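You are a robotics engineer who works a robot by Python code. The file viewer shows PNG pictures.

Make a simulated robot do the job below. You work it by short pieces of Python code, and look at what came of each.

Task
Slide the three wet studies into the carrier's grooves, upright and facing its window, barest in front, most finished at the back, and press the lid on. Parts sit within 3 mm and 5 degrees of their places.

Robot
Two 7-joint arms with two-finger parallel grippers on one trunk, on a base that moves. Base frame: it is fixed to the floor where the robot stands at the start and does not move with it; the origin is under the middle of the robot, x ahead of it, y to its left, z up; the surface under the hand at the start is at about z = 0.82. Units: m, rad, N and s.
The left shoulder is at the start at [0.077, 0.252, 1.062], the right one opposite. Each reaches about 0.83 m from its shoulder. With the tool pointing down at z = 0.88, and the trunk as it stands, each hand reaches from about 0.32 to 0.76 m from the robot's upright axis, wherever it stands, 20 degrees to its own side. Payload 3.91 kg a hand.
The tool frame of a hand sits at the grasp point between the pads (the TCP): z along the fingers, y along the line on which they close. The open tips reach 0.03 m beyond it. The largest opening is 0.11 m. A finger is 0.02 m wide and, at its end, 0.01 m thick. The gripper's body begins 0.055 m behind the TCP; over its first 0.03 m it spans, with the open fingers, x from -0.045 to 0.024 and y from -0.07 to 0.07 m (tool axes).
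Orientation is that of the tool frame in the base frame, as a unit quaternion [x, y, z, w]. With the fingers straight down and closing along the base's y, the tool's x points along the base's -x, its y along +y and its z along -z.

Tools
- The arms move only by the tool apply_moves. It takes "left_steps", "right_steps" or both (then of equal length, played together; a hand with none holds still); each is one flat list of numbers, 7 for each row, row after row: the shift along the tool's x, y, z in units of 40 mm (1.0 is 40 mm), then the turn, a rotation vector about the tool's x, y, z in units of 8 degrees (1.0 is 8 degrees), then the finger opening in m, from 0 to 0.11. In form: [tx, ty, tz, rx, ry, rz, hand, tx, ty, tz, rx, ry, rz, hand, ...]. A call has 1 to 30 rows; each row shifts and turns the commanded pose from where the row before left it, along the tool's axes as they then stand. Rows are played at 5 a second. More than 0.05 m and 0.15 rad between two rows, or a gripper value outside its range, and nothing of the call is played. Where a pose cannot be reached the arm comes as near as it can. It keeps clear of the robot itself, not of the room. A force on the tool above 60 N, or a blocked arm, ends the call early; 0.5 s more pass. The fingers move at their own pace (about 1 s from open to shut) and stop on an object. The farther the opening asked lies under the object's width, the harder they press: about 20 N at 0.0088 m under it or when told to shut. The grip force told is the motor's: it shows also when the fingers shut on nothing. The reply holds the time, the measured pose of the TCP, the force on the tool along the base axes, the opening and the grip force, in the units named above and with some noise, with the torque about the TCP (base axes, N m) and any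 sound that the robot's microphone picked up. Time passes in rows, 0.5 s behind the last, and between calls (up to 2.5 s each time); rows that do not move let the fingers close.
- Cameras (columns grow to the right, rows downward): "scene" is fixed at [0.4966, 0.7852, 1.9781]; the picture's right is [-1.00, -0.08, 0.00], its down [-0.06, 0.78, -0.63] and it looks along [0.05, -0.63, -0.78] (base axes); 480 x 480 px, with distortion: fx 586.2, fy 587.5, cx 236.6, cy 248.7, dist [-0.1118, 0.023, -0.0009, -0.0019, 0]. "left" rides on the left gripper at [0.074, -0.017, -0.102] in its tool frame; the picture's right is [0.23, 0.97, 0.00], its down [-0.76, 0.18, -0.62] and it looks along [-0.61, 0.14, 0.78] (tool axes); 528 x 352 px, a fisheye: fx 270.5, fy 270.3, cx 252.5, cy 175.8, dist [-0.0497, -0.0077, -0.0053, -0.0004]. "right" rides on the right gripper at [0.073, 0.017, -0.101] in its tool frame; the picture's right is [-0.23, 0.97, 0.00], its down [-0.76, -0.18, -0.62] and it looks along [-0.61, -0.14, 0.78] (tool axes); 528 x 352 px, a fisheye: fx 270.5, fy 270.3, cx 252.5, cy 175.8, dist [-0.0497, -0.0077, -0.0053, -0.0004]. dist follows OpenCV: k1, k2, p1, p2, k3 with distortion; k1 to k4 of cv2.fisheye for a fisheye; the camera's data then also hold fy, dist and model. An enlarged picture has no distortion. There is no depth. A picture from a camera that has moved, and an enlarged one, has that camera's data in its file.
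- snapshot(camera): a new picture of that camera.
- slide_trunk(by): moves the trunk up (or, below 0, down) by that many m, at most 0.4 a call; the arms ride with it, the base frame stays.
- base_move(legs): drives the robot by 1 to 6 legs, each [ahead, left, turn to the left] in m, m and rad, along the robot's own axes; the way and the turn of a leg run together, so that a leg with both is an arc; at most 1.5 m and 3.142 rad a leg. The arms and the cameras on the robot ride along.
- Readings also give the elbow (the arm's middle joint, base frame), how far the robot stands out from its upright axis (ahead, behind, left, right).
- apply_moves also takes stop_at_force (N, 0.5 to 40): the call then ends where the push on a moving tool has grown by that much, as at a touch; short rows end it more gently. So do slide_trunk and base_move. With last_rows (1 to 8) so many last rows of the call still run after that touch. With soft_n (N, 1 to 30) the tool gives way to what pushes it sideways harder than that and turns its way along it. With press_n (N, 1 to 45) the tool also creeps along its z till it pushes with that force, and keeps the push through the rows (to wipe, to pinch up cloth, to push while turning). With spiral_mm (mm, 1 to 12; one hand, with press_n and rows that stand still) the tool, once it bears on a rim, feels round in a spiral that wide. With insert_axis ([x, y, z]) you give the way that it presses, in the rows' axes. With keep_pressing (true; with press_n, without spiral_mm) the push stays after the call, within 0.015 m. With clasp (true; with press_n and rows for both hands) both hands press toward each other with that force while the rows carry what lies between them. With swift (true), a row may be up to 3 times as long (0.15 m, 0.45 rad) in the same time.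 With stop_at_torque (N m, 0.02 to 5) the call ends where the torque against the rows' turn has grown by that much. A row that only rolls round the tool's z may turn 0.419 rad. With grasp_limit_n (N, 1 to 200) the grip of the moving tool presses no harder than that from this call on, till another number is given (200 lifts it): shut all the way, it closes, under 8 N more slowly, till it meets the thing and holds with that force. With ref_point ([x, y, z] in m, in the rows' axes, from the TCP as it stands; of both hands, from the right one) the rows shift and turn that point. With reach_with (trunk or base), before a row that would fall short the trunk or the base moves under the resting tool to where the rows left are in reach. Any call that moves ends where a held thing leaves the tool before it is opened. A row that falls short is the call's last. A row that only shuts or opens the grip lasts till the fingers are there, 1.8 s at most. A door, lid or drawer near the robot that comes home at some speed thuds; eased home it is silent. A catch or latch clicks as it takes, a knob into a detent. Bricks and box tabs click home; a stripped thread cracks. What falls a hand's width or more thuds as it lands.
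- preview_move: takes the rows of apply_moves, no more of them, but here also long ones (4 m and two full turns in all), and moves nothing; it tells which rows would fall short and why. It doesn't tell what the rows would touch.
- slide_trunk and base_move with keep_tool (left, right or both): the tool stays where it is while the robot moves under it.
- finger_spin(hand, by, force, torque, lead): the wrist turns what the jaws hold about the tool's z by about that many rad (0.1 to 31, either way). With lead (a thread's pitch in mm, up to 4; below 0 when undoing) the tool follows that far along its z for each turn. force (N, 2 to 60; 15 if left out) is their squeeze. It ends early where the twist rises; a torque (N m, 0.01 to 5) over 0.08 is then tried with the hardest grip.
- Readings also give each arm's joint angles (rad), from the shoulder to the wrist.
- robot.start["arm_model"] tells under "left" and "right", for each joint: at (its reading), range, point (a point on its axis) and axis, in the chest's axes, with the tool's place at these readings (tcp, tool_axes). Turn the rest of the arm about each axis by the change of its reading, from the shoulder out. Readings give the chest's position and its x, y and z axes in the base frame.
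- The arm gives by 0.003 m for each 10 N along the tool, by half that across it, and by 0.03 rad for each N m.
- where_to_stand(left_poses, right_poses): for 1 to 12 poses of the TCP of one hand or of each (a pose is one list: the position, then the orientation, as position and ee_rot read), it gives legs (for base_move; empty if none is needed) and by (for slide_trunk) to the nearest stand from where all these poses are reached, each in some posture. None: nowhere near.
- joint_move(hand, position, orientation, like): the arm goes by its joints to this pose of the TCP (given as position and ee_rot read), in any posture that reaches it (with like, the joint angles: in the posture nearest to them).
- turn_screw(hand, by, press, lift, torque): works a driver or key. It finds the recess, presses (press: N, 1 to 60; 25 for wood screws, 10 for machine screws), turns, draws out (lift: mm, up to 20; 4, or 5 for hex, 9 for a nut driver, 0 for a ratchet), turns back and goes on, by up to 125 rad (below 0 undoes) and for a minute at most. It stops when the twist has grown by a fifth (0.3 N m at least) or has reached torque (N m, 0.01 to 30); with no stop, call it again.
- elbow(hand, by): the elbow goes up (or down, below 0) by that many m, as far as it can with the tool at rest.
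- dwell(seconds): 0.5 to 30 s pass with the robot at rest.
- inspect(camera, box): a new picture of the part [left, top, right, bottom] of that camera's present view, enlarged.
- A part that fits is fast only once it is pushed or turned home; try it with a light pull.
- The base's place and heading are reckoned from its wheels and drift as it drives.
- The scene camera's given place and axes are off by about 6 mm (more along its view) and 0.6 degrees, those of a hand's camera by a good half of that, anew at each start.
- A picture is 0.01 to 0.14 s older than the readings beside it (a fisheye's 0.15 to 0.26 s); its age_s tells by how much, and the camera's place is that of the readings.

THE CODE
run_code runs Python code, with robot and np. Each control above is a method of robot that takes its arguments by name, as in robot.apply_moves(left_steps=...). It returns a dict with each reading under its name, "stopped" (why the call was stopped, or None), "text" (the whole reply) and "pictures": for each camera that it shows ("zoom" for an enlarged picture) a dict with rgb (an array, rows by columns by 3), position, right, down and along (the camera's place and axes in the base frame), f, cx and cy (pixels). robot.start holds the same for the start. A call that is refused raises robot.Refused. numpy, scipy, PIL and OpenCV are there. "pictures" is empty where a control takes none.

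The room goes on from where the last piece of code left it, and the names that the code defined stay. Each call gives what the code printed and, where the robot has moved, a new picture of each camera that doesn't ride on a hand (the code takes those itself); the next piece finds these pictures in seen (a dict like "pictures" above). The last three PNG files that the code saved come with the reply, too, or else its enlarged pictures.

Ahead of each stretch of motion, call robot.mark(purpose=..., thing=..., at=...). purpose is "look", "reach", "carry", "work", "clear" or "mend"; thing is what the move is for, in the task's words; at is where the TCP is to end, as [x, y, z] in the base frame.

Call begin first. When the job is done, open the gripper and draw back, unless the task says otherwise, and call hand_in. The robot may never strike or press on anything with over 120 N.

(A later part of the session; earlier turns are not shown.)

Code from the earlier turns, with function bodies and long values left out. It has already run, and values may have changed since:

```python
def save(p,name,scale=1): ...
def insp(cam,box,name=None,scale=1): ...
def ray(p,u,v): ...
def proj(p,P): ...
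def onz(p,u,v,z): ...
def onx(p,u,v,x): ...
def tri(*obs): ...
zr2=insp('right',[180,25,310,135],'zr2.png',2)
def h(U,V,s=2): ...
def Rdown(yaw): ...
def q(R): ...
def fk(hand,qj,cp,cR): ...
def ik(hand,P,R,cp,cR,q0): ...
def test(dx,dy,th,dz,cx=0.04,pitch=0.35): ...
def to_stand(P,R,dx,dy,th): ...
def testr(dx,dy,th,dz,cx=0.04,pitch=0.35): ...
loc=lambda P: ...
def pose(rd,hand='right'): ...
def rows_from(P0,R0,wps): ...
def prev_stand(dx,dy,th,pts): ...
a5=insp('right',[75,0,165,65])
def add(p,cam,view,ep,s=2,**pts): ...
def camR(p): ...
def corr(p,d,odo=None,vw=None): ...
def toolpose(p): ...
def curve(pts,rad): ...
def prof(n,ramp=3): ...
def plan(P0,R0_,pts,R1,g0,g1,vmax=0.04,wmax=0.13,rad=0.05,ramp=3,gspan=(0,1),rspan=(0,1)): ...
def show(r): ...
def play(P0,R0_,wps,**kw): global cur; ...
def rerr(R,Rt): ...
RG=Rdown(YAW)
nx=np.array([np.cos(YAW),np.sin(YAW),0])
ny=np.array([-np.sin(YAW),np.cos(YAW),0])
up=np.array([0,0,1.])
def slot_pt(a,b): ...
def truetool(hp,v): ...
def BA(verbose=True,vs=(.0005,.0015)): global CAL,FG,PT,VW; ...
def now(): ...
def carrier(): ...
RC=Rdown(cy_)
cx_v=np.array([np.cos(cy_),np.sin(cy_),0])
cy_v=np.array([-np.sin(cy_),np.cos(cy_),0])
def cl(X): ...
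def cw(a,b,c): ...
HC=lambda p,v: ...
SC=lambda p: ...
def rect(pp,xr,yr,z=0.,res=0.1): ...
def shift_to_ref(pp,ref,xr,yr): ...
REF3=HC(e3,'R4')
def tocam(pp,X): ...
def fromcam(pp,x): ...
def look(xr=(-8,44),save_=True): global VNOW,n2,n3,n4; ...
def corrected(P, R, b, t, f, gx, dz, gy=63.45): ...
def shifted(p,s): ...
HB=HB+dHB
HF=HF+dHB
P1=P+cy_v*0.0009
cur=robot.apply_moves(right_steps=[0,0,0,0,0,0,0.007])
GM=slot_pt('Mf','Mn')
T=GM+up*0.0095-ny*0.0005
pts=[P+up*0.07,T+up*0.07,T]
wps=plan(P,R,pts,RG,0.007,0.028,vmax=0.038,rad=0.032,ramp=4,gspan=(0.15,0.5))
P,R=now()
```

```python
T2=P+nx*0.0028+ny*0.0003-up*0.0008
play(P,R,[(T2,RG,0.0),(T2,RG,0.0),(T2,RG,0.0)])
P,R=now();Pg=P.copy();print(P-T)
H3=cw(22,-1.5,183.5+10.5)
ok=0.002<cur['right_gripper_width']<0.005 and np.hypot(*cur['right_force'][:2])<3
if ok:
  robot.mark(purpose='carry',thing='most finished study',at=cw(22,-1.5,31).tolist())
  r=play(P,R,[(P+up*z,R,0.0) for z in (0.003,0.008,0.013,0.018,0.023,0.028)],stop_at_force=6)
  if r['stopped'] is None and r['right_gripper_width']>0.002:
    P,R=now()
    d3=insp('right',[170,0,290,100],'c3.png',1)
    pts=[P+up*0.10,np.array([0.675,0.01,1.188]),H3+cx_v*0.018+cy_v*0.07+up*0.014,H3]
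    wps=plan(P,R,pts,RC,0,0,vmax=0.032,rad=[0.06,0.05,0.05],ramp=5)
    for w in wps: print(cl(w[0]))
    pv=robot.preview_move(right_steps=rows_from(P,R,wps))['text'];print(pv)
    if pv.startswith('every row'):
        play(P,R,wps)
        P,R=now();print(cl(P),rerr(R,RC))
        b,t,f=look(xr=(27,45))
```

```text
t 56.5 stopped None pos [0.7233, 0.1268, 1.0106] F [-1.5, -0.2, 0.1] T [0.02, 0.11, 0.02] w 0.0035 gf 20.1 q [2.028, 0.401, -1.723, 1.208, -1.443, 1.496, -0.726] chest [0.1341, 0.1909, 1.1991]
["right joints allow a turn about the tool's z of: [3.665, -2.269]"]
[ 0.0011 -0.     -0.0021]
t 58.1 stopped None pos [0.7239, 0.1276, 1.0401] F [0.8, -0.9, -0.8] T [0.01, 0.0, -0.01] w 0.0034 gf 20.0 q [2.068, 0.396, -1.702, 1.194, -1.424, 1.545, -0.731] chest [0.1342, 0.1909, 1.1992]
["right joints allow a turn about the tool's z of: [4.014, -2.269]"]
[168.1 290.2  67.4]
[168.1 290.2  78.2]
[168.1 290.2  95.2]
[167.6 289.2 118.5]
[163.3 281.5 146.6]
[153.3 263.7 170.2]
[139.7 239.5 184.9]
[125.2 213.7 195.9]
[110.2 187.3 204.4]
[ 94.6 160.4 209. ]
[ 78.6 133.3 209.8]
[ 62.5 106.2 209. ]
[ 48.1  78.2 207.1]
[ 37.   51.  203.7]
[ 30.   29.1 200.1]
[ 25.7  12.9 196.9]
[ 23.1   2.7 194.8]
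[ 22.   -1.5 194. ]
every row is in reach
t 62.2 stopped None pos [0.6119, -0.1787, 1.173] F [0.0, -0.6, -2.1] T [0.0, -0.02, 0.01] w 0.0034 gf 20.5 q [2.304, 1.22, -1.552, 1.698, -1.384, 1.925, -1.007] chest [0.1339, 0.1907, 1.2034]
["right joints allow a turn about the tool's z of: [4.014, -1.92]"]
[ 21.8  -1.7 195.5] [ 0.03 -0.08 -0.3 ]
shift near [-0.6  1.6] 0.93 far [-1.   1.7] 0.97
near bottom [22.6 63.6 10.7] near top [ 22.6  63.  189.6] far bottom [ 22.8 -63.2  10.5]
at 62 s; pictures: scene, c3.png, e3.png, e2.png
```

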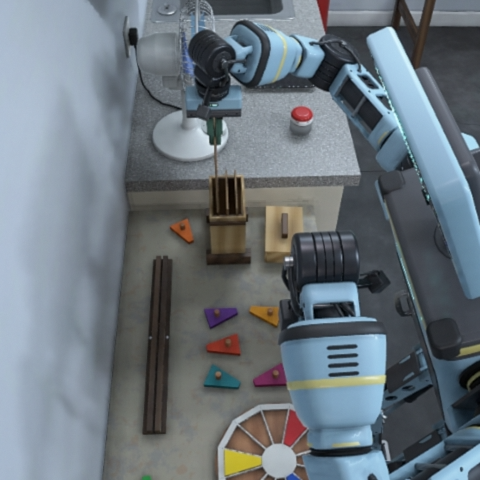

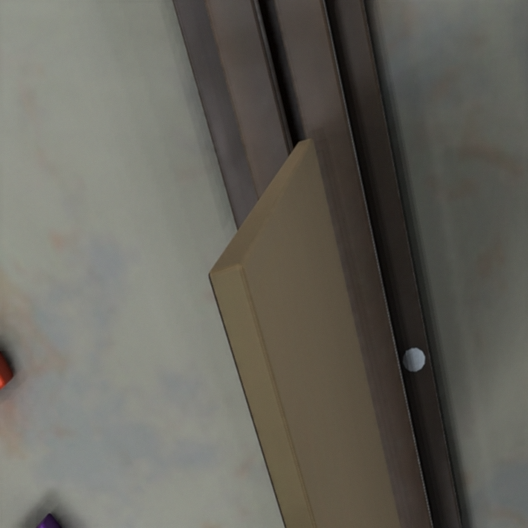

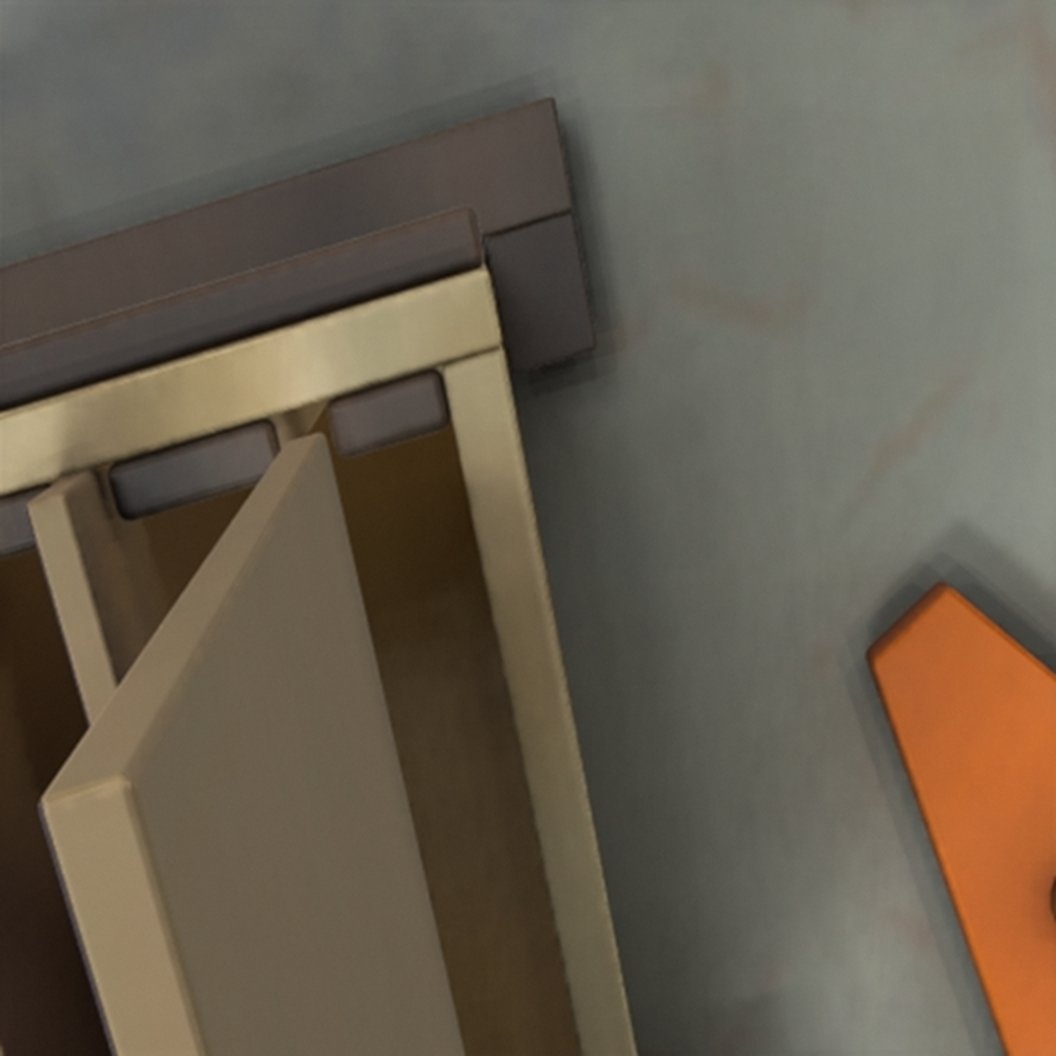

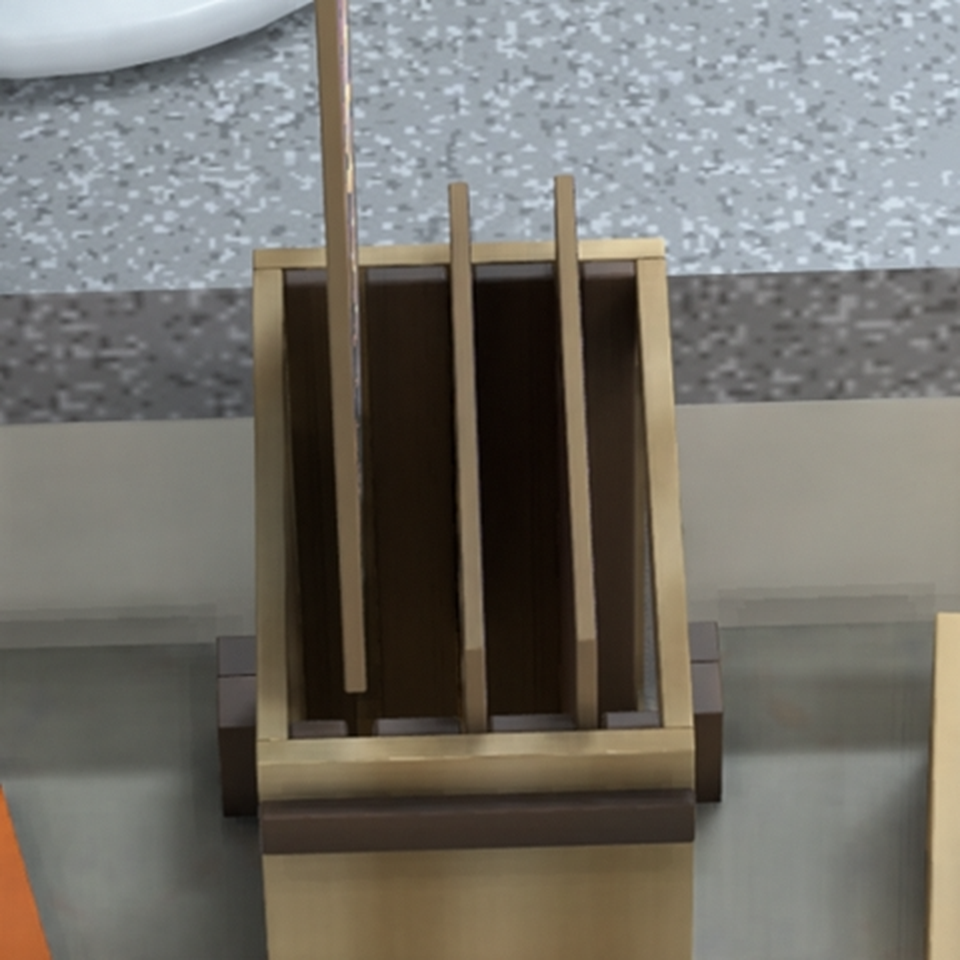

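```python
p3=HC(n3,np.zeros(6));s3,_=shift_to_ref(p3,REF3,(27,45),(58,71));pk=shifted(n3,s3)
Xb,e=tri((pk,*h(305.5,436.5)),(SC(n2),*h(355,692)));print(cl(Xb),e)
Xb=onz(pk,*h(305.5,436.5),Xb[2]);Xt=onz(pk,*h(84,790),Xb[2]+0.1784);print(cl(Xb),cl(Xt))
dHB=tocam(pk,Xb)-HB;HB=HB+dHB;HF=HF+dHB;HT=tocam(pk,Xt)
b,t,f=look(xr=(27,45),save_=False)
P,R=now()
P1,R1=corrected(P,R,b,t,f,22,-(b[2]-3)/1000);print(cl(P),cl(P1),rerr(R1,R))
play(P,R,plan(P,R,[P1],R1,0,0,vmax=0.004,ramp=1.5))
b,t,f=look(xr=(27,45));P,R=now();print(cl(P))
```

```text
[22.8 62.3 10.7] [0.2, 0.2]
[22.6 62.3 10.7] [ 22.4  62.2 189.1]
shift near [-0.6  1.6] 0.93 far [-1.   1.7] 0.97
near bottom [22.6 62.3 10.7] near top [ 22.4  62.2 189.1] far bottom [ 22.8 -64.6  10.5]
[ 21.8  -1.7 195.5] [ 21.3  -0.5 187.8] [-0.04  0.06 -0.09]
t 63.0 stopped None pos [0.6117, -0.1784, 1.1646] F [0.4, 0.5, -0.5] T [0.0, 0.0, -0.02] w 0.0034 gf 19.8 q [2.288, 1.23, -1.555, 1.714, -1.389, 1.908, -1.005] chest [0.1339, 0.1907, 1.2034]
["right joints allow a turn about the tool's z of: [4.014, -1.92]"]
shift near [0.5 1.7] 0.94 far [0.5 1.4] 0.97
near bottom [21.5 62.5  2.9] near top [ 21.2  62.3 181.3] far bottom [ 21.6 -64.3   2.7]
[ 21.8  -1.5 187.4]
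at 63 s; pictures: scene, e3.png, e2.png
```

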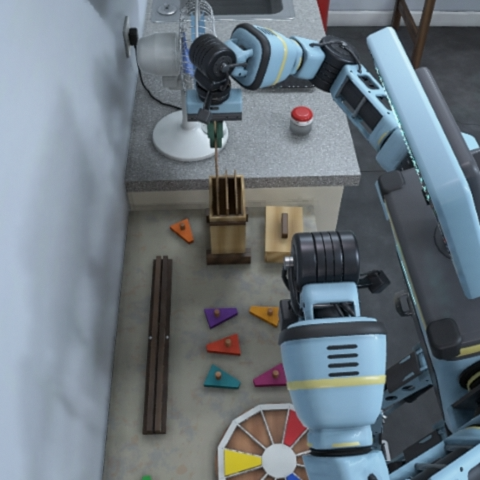

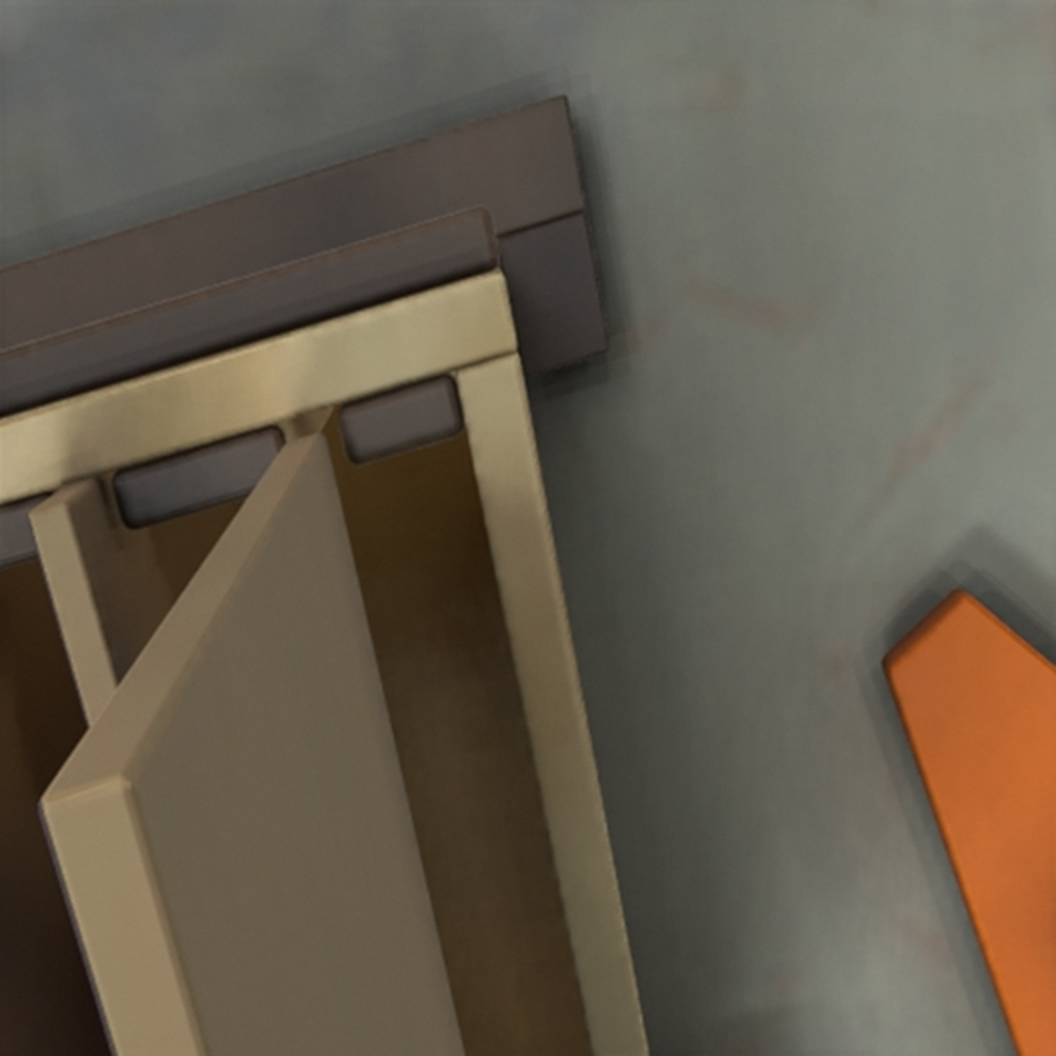

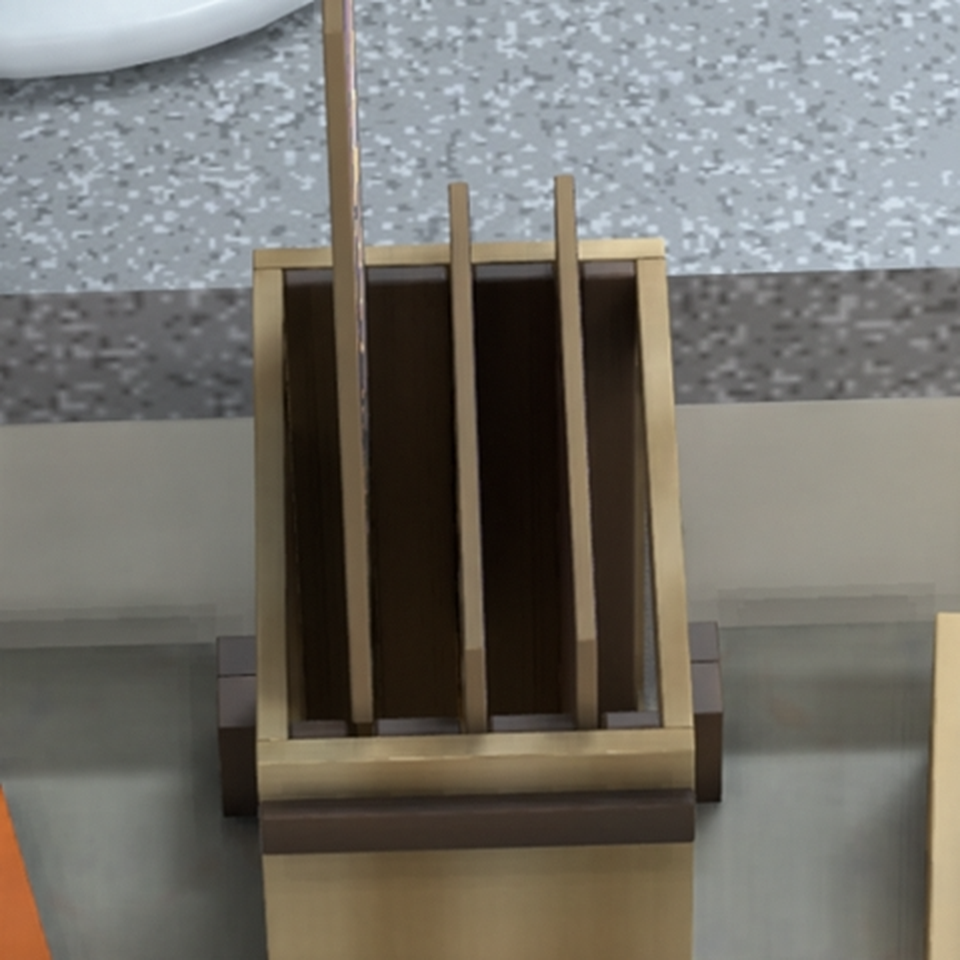

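```python
P1=P+cy_v*0.0009+cx_v*0.0003-up*0.0008
play(P,R,[(P1,R,0.)])
b,t,f=look(xr=(27,45));P,R=now();print(cl(P))
if abs(b[1]-63.45)<0.45 and abs(b[0]-22)<0.8 and abs(f[0]-22)<0.8:
    P1=P+cy_v*(63.45-b[1])/2000
    wps=[(P1-up*z,R,0.) for z in (0.001,0.0025,0.004,0.006,0.009,0.014,0.03,0.05,0.07)]
    r=play(P,R,wps,stop_at_force=3.5)
    b,t,f=look(xr=(27,45));P,R=now();print(cl(P))
```

```text
t 63.9 stopped None pos [0.612, -0.1773, 1.1624] F [0.6, -0.3, -0.3] T [-0.04, 0.0, -0.01] w 0.0034 gf 20.3 q [2.292, 1.227, -1.581, 1.712, -1.386, 1.895, -1.005] chest [0.1327, 0.1912, 1.2058]
["right joints allow a turn about the tool's z of: [4.014, -1.92]"]
shift near [-0.8  1.3] 0.94 far [-1.1  2. ] 0.96
near bottom [21.8 63.8  1.3] near top [ 22.8  63.3 179.7] far bottom [ 22.  -63.1   0.8]
[ 22.1  -0.6 185.4]
t 67.7 stopped None pos [0.6111, -0.1778, 1.0911] F [0.0, 0.0, -0.4] T [0.08, -0.1, 0.04] w 0.0034 gf 20.4 q [2.159, 1.283, -1.614, 1.796, -1.457, 1.742, -1.0] chest [0.1329, 0.1912, 1.2058]
["right joints allow a turn about the tool's z of: [4.014, -1.92]"]
shift near [0. 1.] 0.94 far [-4.  -0.6] 0.06
near bottom [ 21.1  64.  -69.1] near top [ 21.6  63.6 109.3] far bottom [ 25.4 -62.8 -69.5]
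[ 21.5  -0.8 114.6]
at 68 s; pictures: scene, e3.png, e2.png
```

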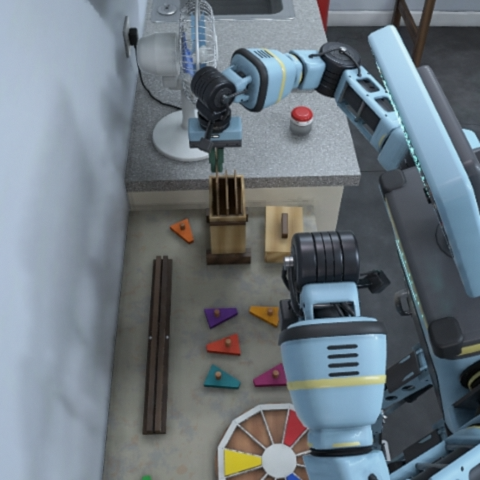

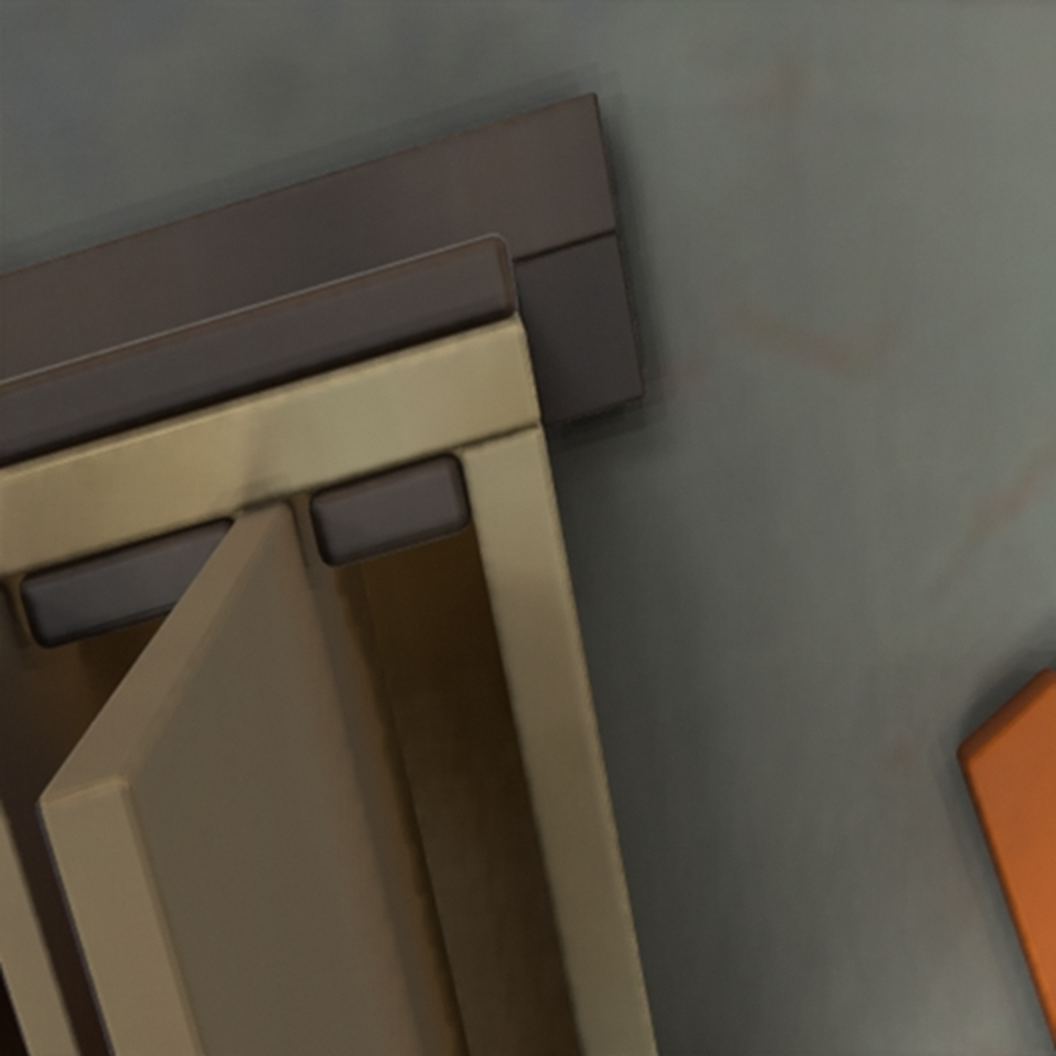

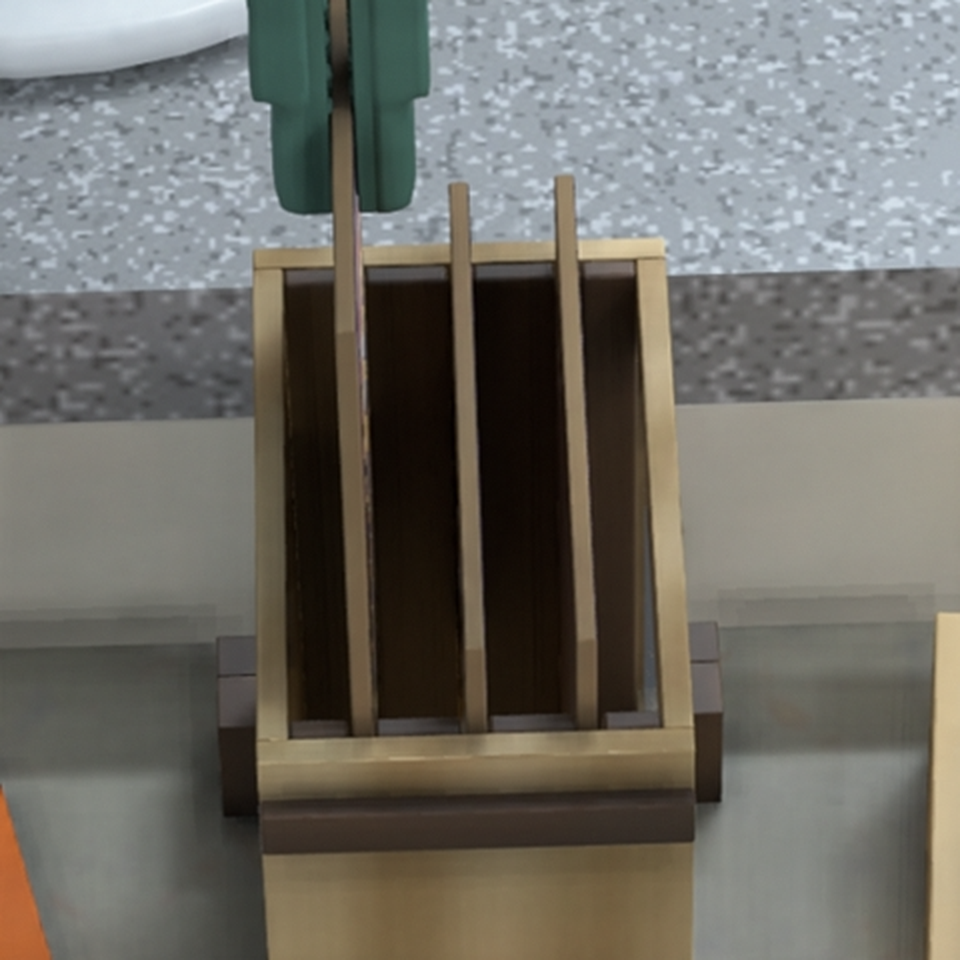

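```python
P1=P-cy_v*0.0005+cx_v*0.0005
wps=[(P1-up*z,R,0.) for z in (0.005,0.025,0.05,0.074,0.078,0.081,0.0825,0.084,0.0855,0.087)]
r=play(P,R,wps,stop_at_force=4.0)
P,R=now();print(cl(P))
g1=insp('right',[150,0,290,140],'e3.png',2)
g2=insp('scene',[188,155,268,235],'e2.png',2)
g3=insp('scene',[245,195,325,275],'g3.png',2)
```

```text
t 72.6 stopped stopped in row 10 (right hand): the force on the tool changed by as much as was asked; the commanded pose now lies on the row's line, as far along as the tool got pos [0.6108, -0.1777, 1.0076] F [0.4, 0.3, 0.1] T [0.01, -0.08, -0.02] w 0.0034 gf 19.7 q [2.047, 1.307, -1.728, 1.829, -1.543, 1.534, -1.002] chest [0.1328, 0.1913, 1.2056]
["right joints allow a turn about the tool's z of: [4.014, -1.92]", "stopped in row 10 (right hand): the force on the tool changed by as much as was asked; the commanded pose now lies on the row's line, as far along as the tool got"]
[21.4 -1.3 30.3]
at 73 s; pictures: scene, e3.png, e2.png, g3.png
```

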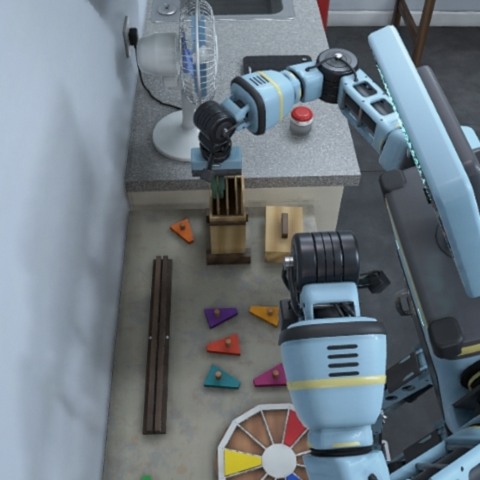

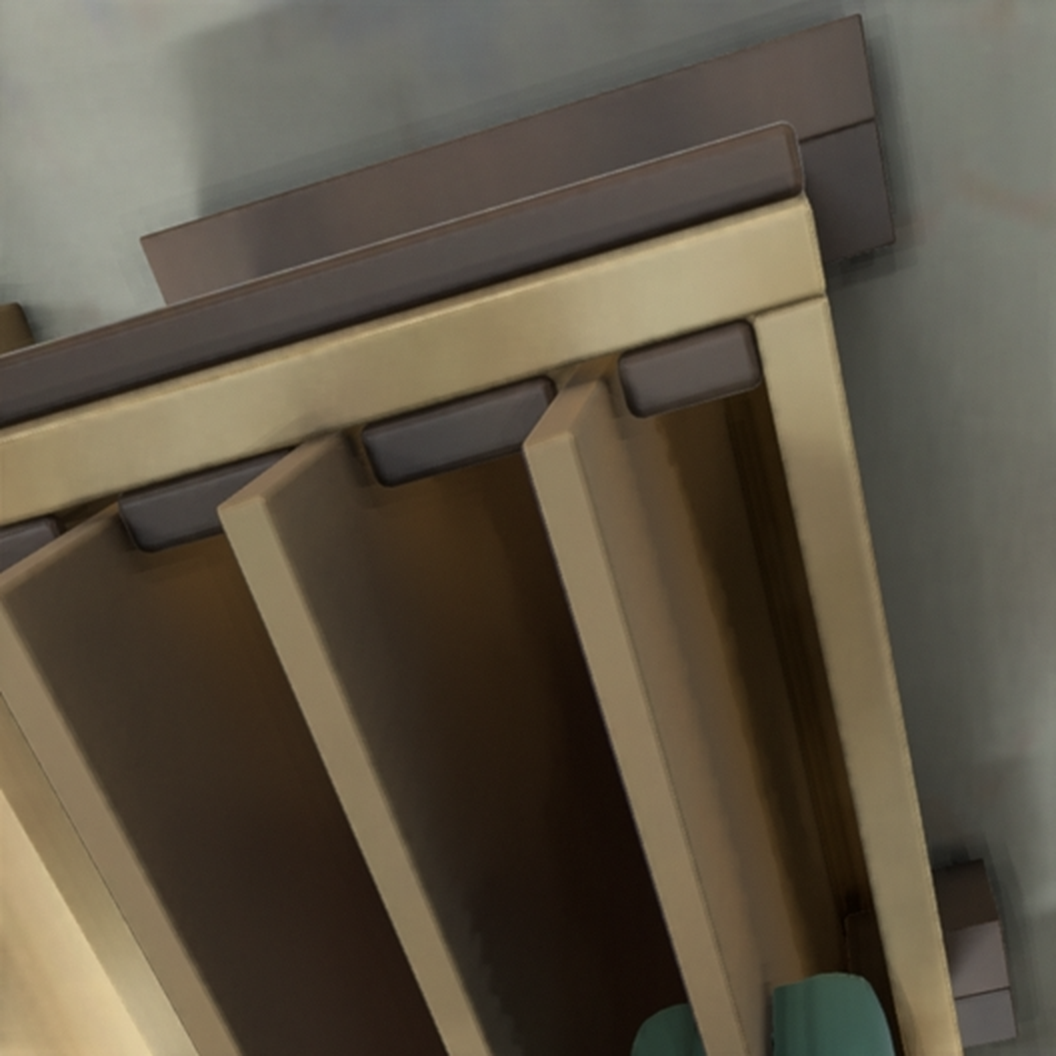

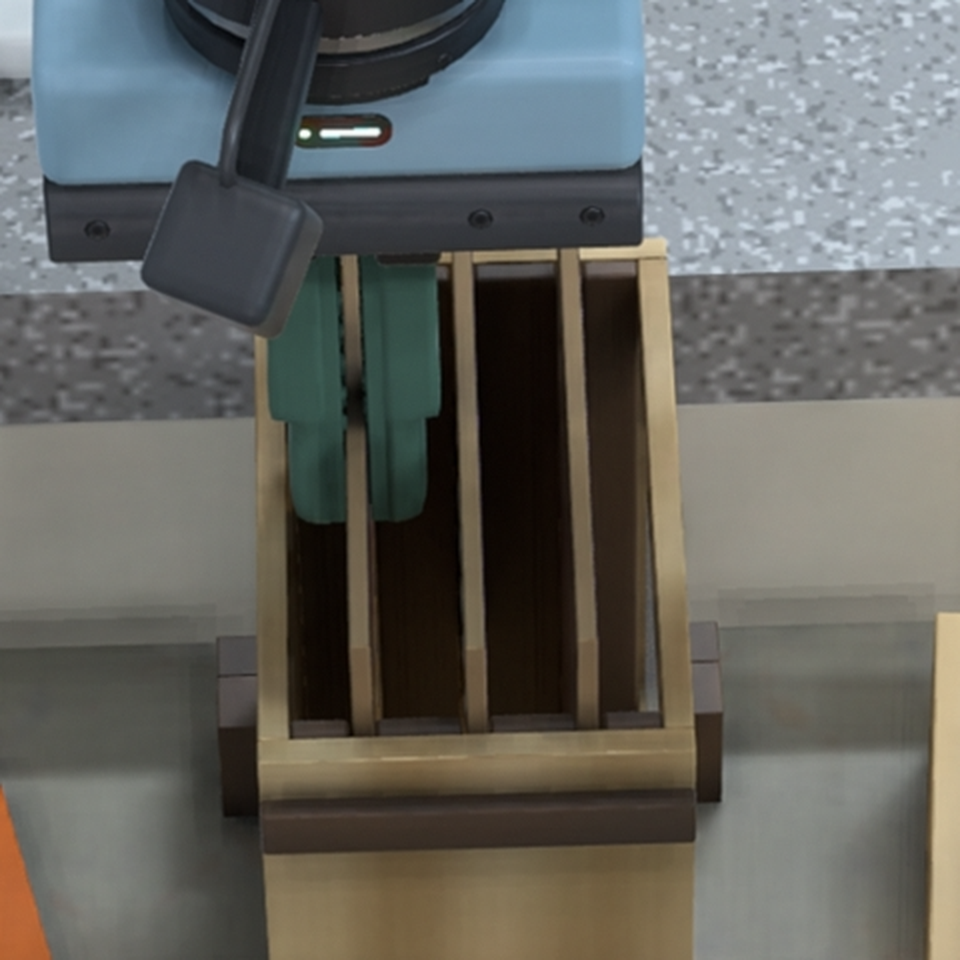

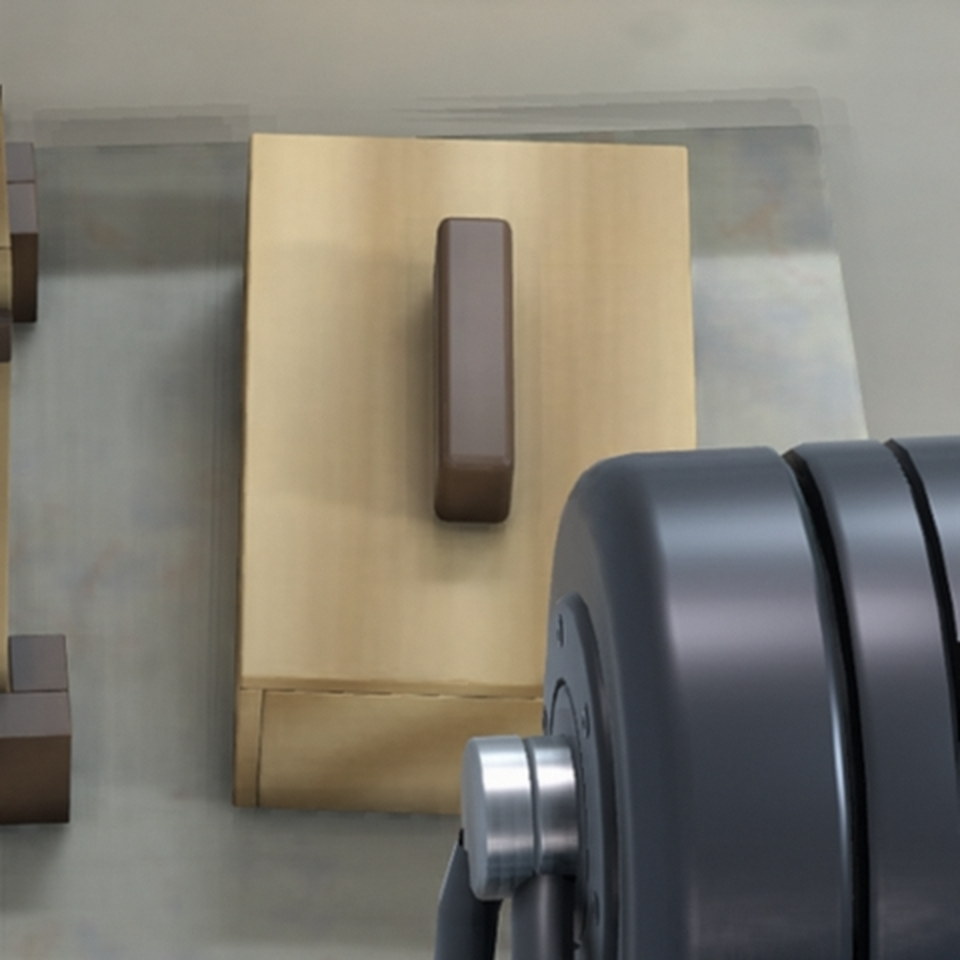

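```python
LC=np.mean([PT[n] for n in ('l00','l01','l10','l11')],0);d=PT['l01']-PT['l00']+PT['l11']-PT['l10'];ly=np.arctan2(-d[0],d[1])
lx_v=np.array([np.cos(ly),np.sin(ly),0]);ly_v=np.array([-np.sin(ly),np.cos(ly),0])
ll=lambda X:(np.array([(X-LC)@lx_v,(X-LC)@ly_v,X[2]-LC[2]])*1000).round(1)
print(LC,np.degrees(ly),[ll(PT[n]) for n in ('l00','l01','l10','l11')])
ZR2=corr(zr2,CAL['right'],CAL['odo'],VW['R0'])
for n,a,b,c in [('-y top',(476,219),(397,722),(429,603)),('+y top',(477,462),(721,632),(667,567))]:
    X,e=tri((SC(g3),*h(*a)),(ZR2,*h(*b)),(HC(a5,'R2'),*h(*c)));print(n,ll(X),e)
print([ll(onz(SC(g3),*h(*uv),LC[2]+0.02)) for uv in [(440,340),(513,340)]])
# lid height: bottom corner under l11
o,d=ray(SC(g3),*h(235,805));t_=((PT['l11']-o)@ly_v)/(d@ly_v);print('lid bottom',ll(o+d*t_), 'wall',ll(o+ray(SC(g3),*h(259,805))[1]*t_))
o,d=ray(SC(g2),*h(478,797));t_=((cw(0,70,0)-o)@cy_v)/(d@cy_v);print('ledge top',cl(o+d*t_))
o,d=ray(SC(g3),*h(242,681));t_=((PT['l11']-o)@ly_v)/(d@ly_v);print('lid top corner',ll(o+d*t_))
o,d=ray(SC(g3),*h(242,688));t_=((PT['l11']-o)@ly_v)/(d@ly_v);print('plate',ll(o+d*t_))
P,R=now();RL=Rdown(ly);T=LC+up*0.0325
wps=plan(P,R,[P+up*0.068,np.array([T[0],T[1],1.07]),T],RL,0.007,0.04,vmax=0.036,rad=[0.03,0.06],ramp=4,gspan=(0.15,0.6),rspan=(0.15,0.8))
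for w in wps: print(w[0],round(w[2],3))
Hl=cw(0,0,32.5+46+26.5+12)
w2=plan(T,RL,[np.array([T[0],T[1],Hl[2]+0.005]),Hl],RC,0,0,vmax=0.04,rad=0.04)
print(robot.preview_move(right_steps=rows_from(P,R,wps+w2))['text'],len(wps),len(w2))
```

```text
[ 0.4467 -0.1865  0.8613] 1.6645913095783973 [array([-47.2, -75.5,  -0. ]), array([-47.3,  75.7,  -0. ]), array([ 47.2, -75.7,   0. ]), array([47.3, 75.4, -0. ])]
-y top [  0.2 -33.4  20.9] [0.4, 0.1, 0.4]
+y top [-0.3 34.1 21.4] [0.3, 0.3, 0.3]
[array([ 7.4,  0.2, 20. ]), array([-7.9, -0.5, 20. ])]
lid bottom [ 46.8  75.4 -44.3] wall [ 41.8  75.3 -44.1]
ledge top [ -0.1  70.  -12.2]
lid top corner [46.8 75.4 -2. ]
plate [46.7 75.4 -4.4]
[ 0.6111 -0.1785  1.013 ] 0.007
[ 0.6111 -0.1785  1.027 ] 0.007
[ 0.611  -0.1785  1.0492] 0.007
[ 0.5948 -0.1793  1.0726] 0.01
[ 0.5621 -0.1809  1.0737] 0.017
[ 0.5292 -0.1825  1.0726] 0.023
[ 0.4964 -0.1841  1.0711] 0.029
[ 0.4661 -0.1856  1.0594] 0.036
[ 0.4491 -0.1864  1.0319] 0.04
[ 0.4467 -0.1865  0.9991] 0.04
[ 0.4467 -0.1865  0.9662] 0.04
[ 0.4467 -0.1865  0.9358] 0.04
[ 0.4467 -0.1865  0.9135] 0.04
[ 0.4467 -0.1865  0.8995] 0.04
[ 0.4467 -0.1865  0.8938] 0.04
every row is in reach 15 11
at 73 s; pictures: scene
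```

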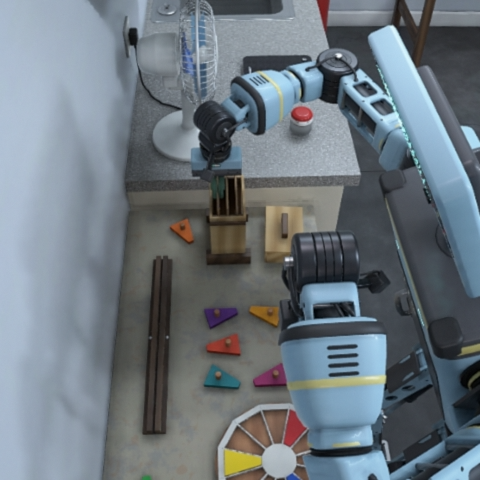

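```python
robot.mark(purpose='clear',thing='most finished study',at=(P+up*0.05).tolist())
cur=robot.apply_moves(right_steps=[0,0,0,0,0,0,0.007]);show(cur)
P,R=now();T=LC+up*0.034-ly_v*0.001
wps=plan(P,R,[P+up*0.068,np.array([T[0],T[1],1.07]),T],RL,0.007,0.04,vmax=0.036,rad=[0.03,0.06],ramp=4,gspan=(0.15,0.6),rspan=(0.15,0.8))
robot.mark(purpose='reach',thing='lid',at=T.tolist())
play(P,R,wps)
P,R=now();print(ll(P),rerr(R,RL))
R5=robot.snapshot(camera='right')['pictures']['right'];save(R5,'r.png',2)
m1=insp('right',[125,0,365,200],'m1.png',2)
m2=insp('scene',[188,155,268,235],'m2.png',2)
m3=insp('scene',[245,195,325,275])
```

```text
t 73.4 stopped None pos [0.6105, -0.178, 1.0084] F [0.8, -0.7, 0.5] T [-0.01, 0.03, 0.0] w 0.0065 gf 0.1 q [2.047, 1.309, -1.728, 1.831, -1.543, 1.534, -1.0] chest [0.1329, 0.1913, 1.2056]
["right joints allow a turn about the tool's z of: [4.014, -1.92]"]
t 76.7 stopped None pos [0.4466, -0.1876, 0.8951] F [-0.4, -0.3, -0.4] T [-0.01, 0.04, 0.0] w 0.0393 gf 0.0 q [1.878, 1.709, -1.887, 2.354, -1.84, 1.293, -0.763] chest [0.1372, 0.1915, 1.1935]
["right joints allow a turn about the tool's z of: [3.665, -2.269]"]
[-0.  -0.7 34.6] [0.12 0.01 0.22]
at 77 s; pictures: scene, r.png, m1.png, m2.png
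```

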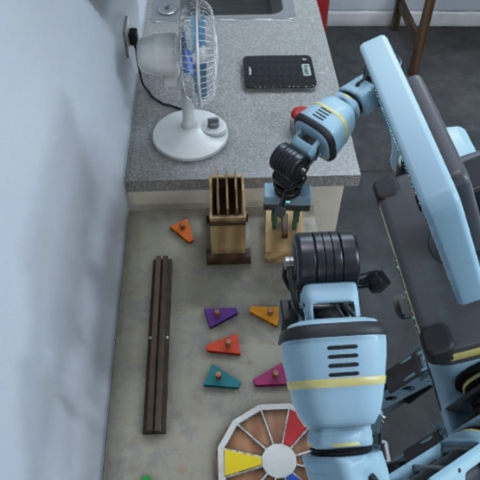

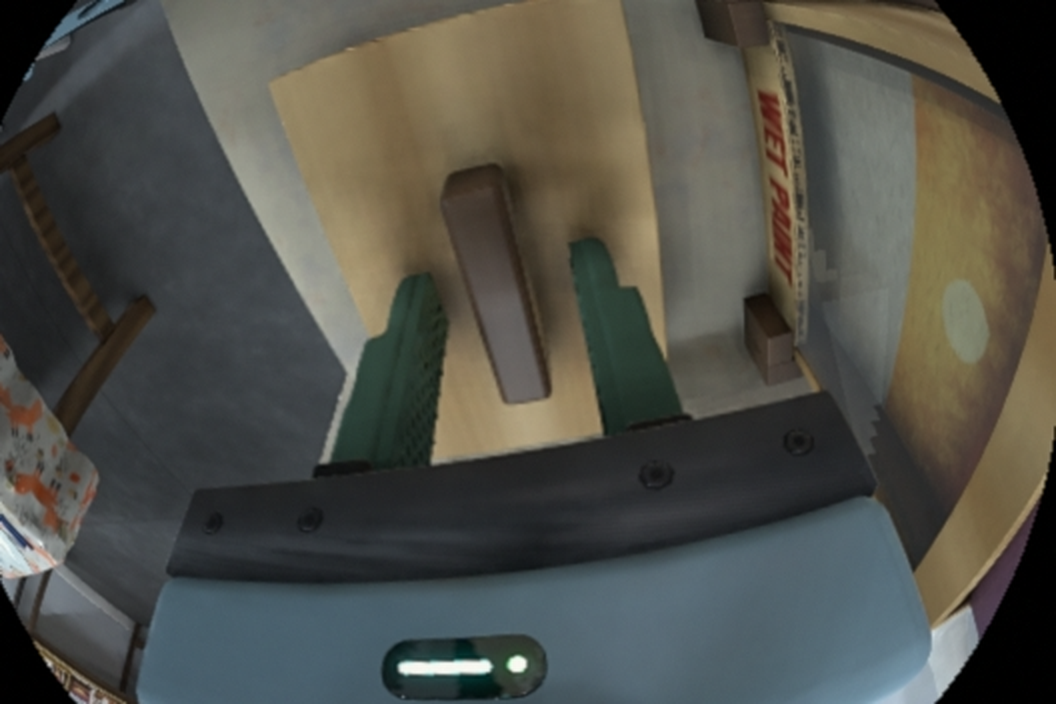

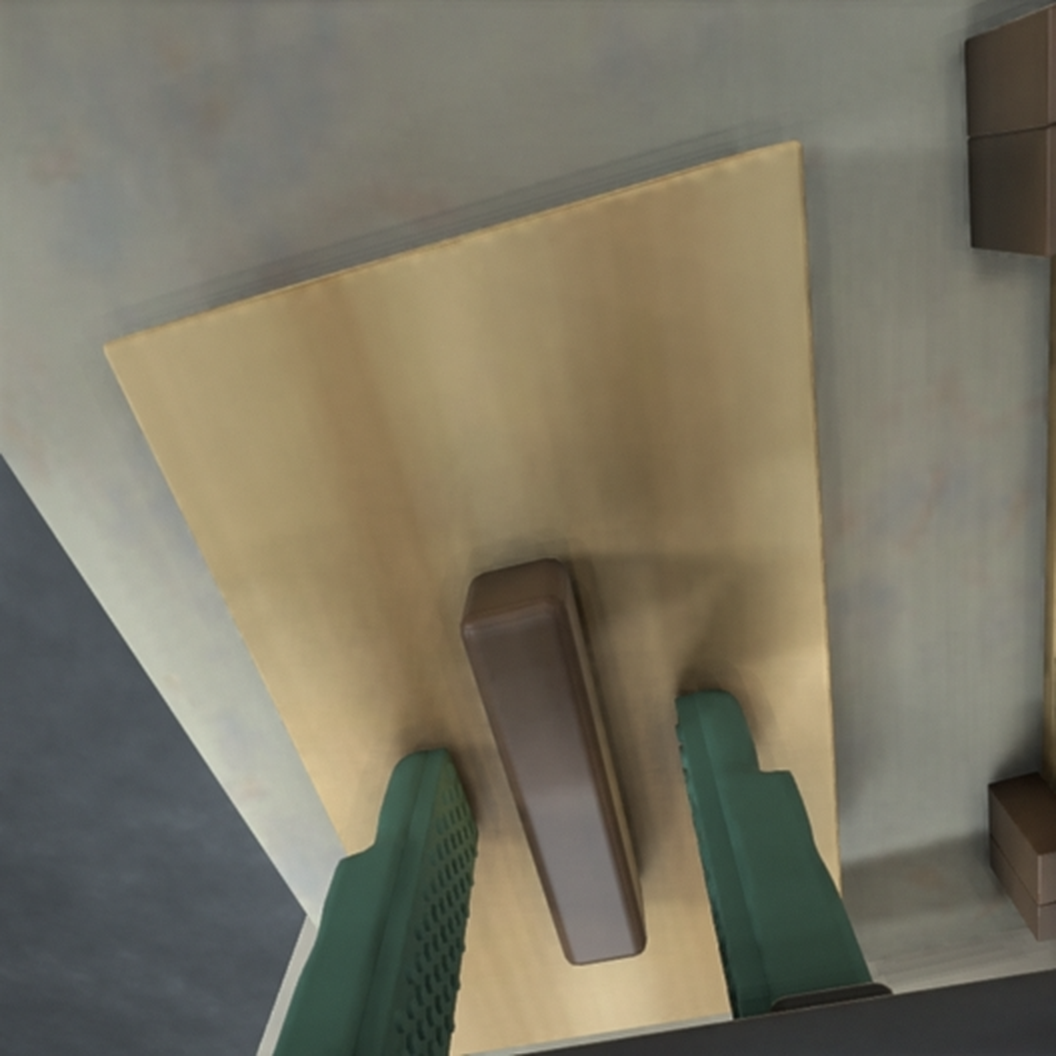

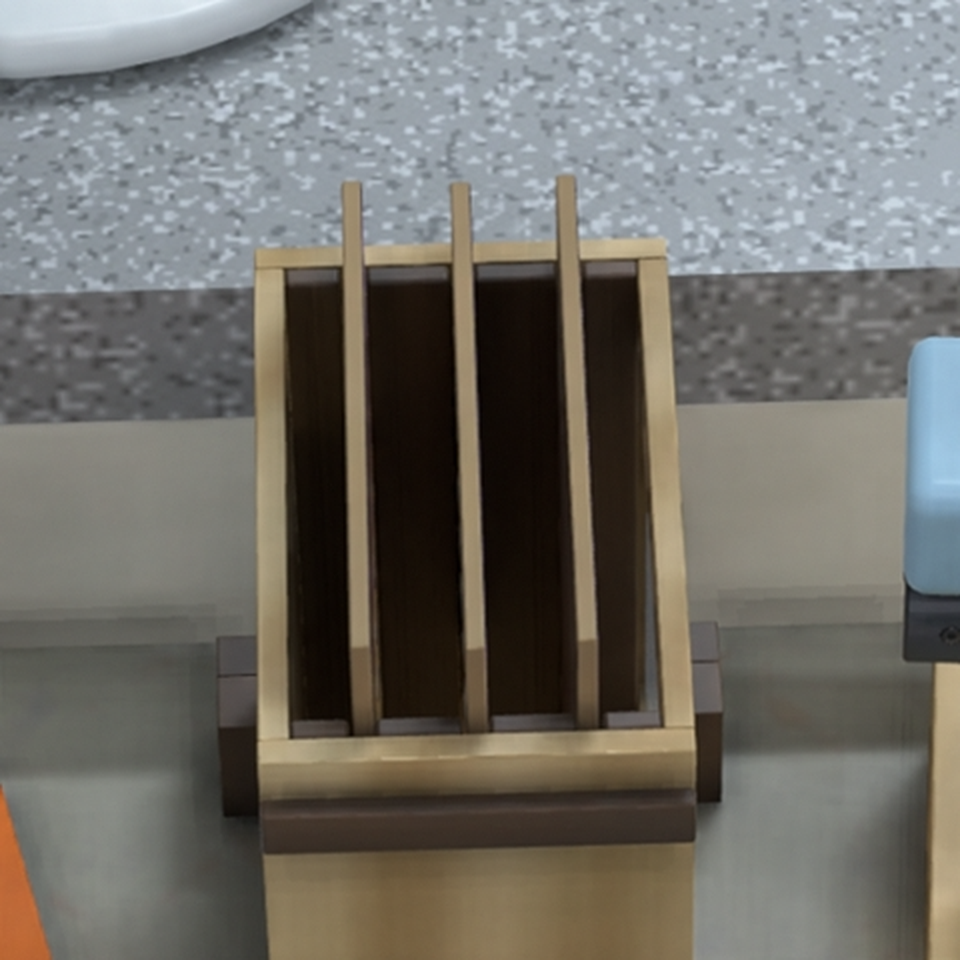

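```python
pm=HC(m1,np.zeros(6))
print(ll(onz(pm,*h(103,347),LC[2])),ll(onz(pm,*h(800,141),LC[2])))
T2=P-up*0.002
play(P,R,[(T2,RL,0.0),(T2,RL,0.0),(T2,RL,0.0),(T2,RL,0.0)])
P,R=now();print(ll(P),rerr(R,RL));Pg=P.copy();Rg=R.copy()
m1=insp('right',[125,0,365,200],'m1.png',2)
m3=insp('scene',[245,195,325,275],'m3.png',2)
```

```text
[-48.4  77.5   0. ] [46.9 77.7  0. ]
t 77.5 stopped None pos [0.4454, -0.1874, 0.8949] F [-1.5, -1.1, 6.8] T [-0.04, 0.06, 0.01] w 0.0153 gf 20.2 q [1.874, 1.702, -1.888, 2.356, -1.85, 1.297, -0.752] chest [0.1368, 0.1917, 1.1935]
["right joints allow a turn about the tool's z of: [3.665, -2.269]"]
[-1.  -0.4 33.5] [-0.26  0.11  0.17]
at 78 s; pictures: scene, m1.png, m3.png
```

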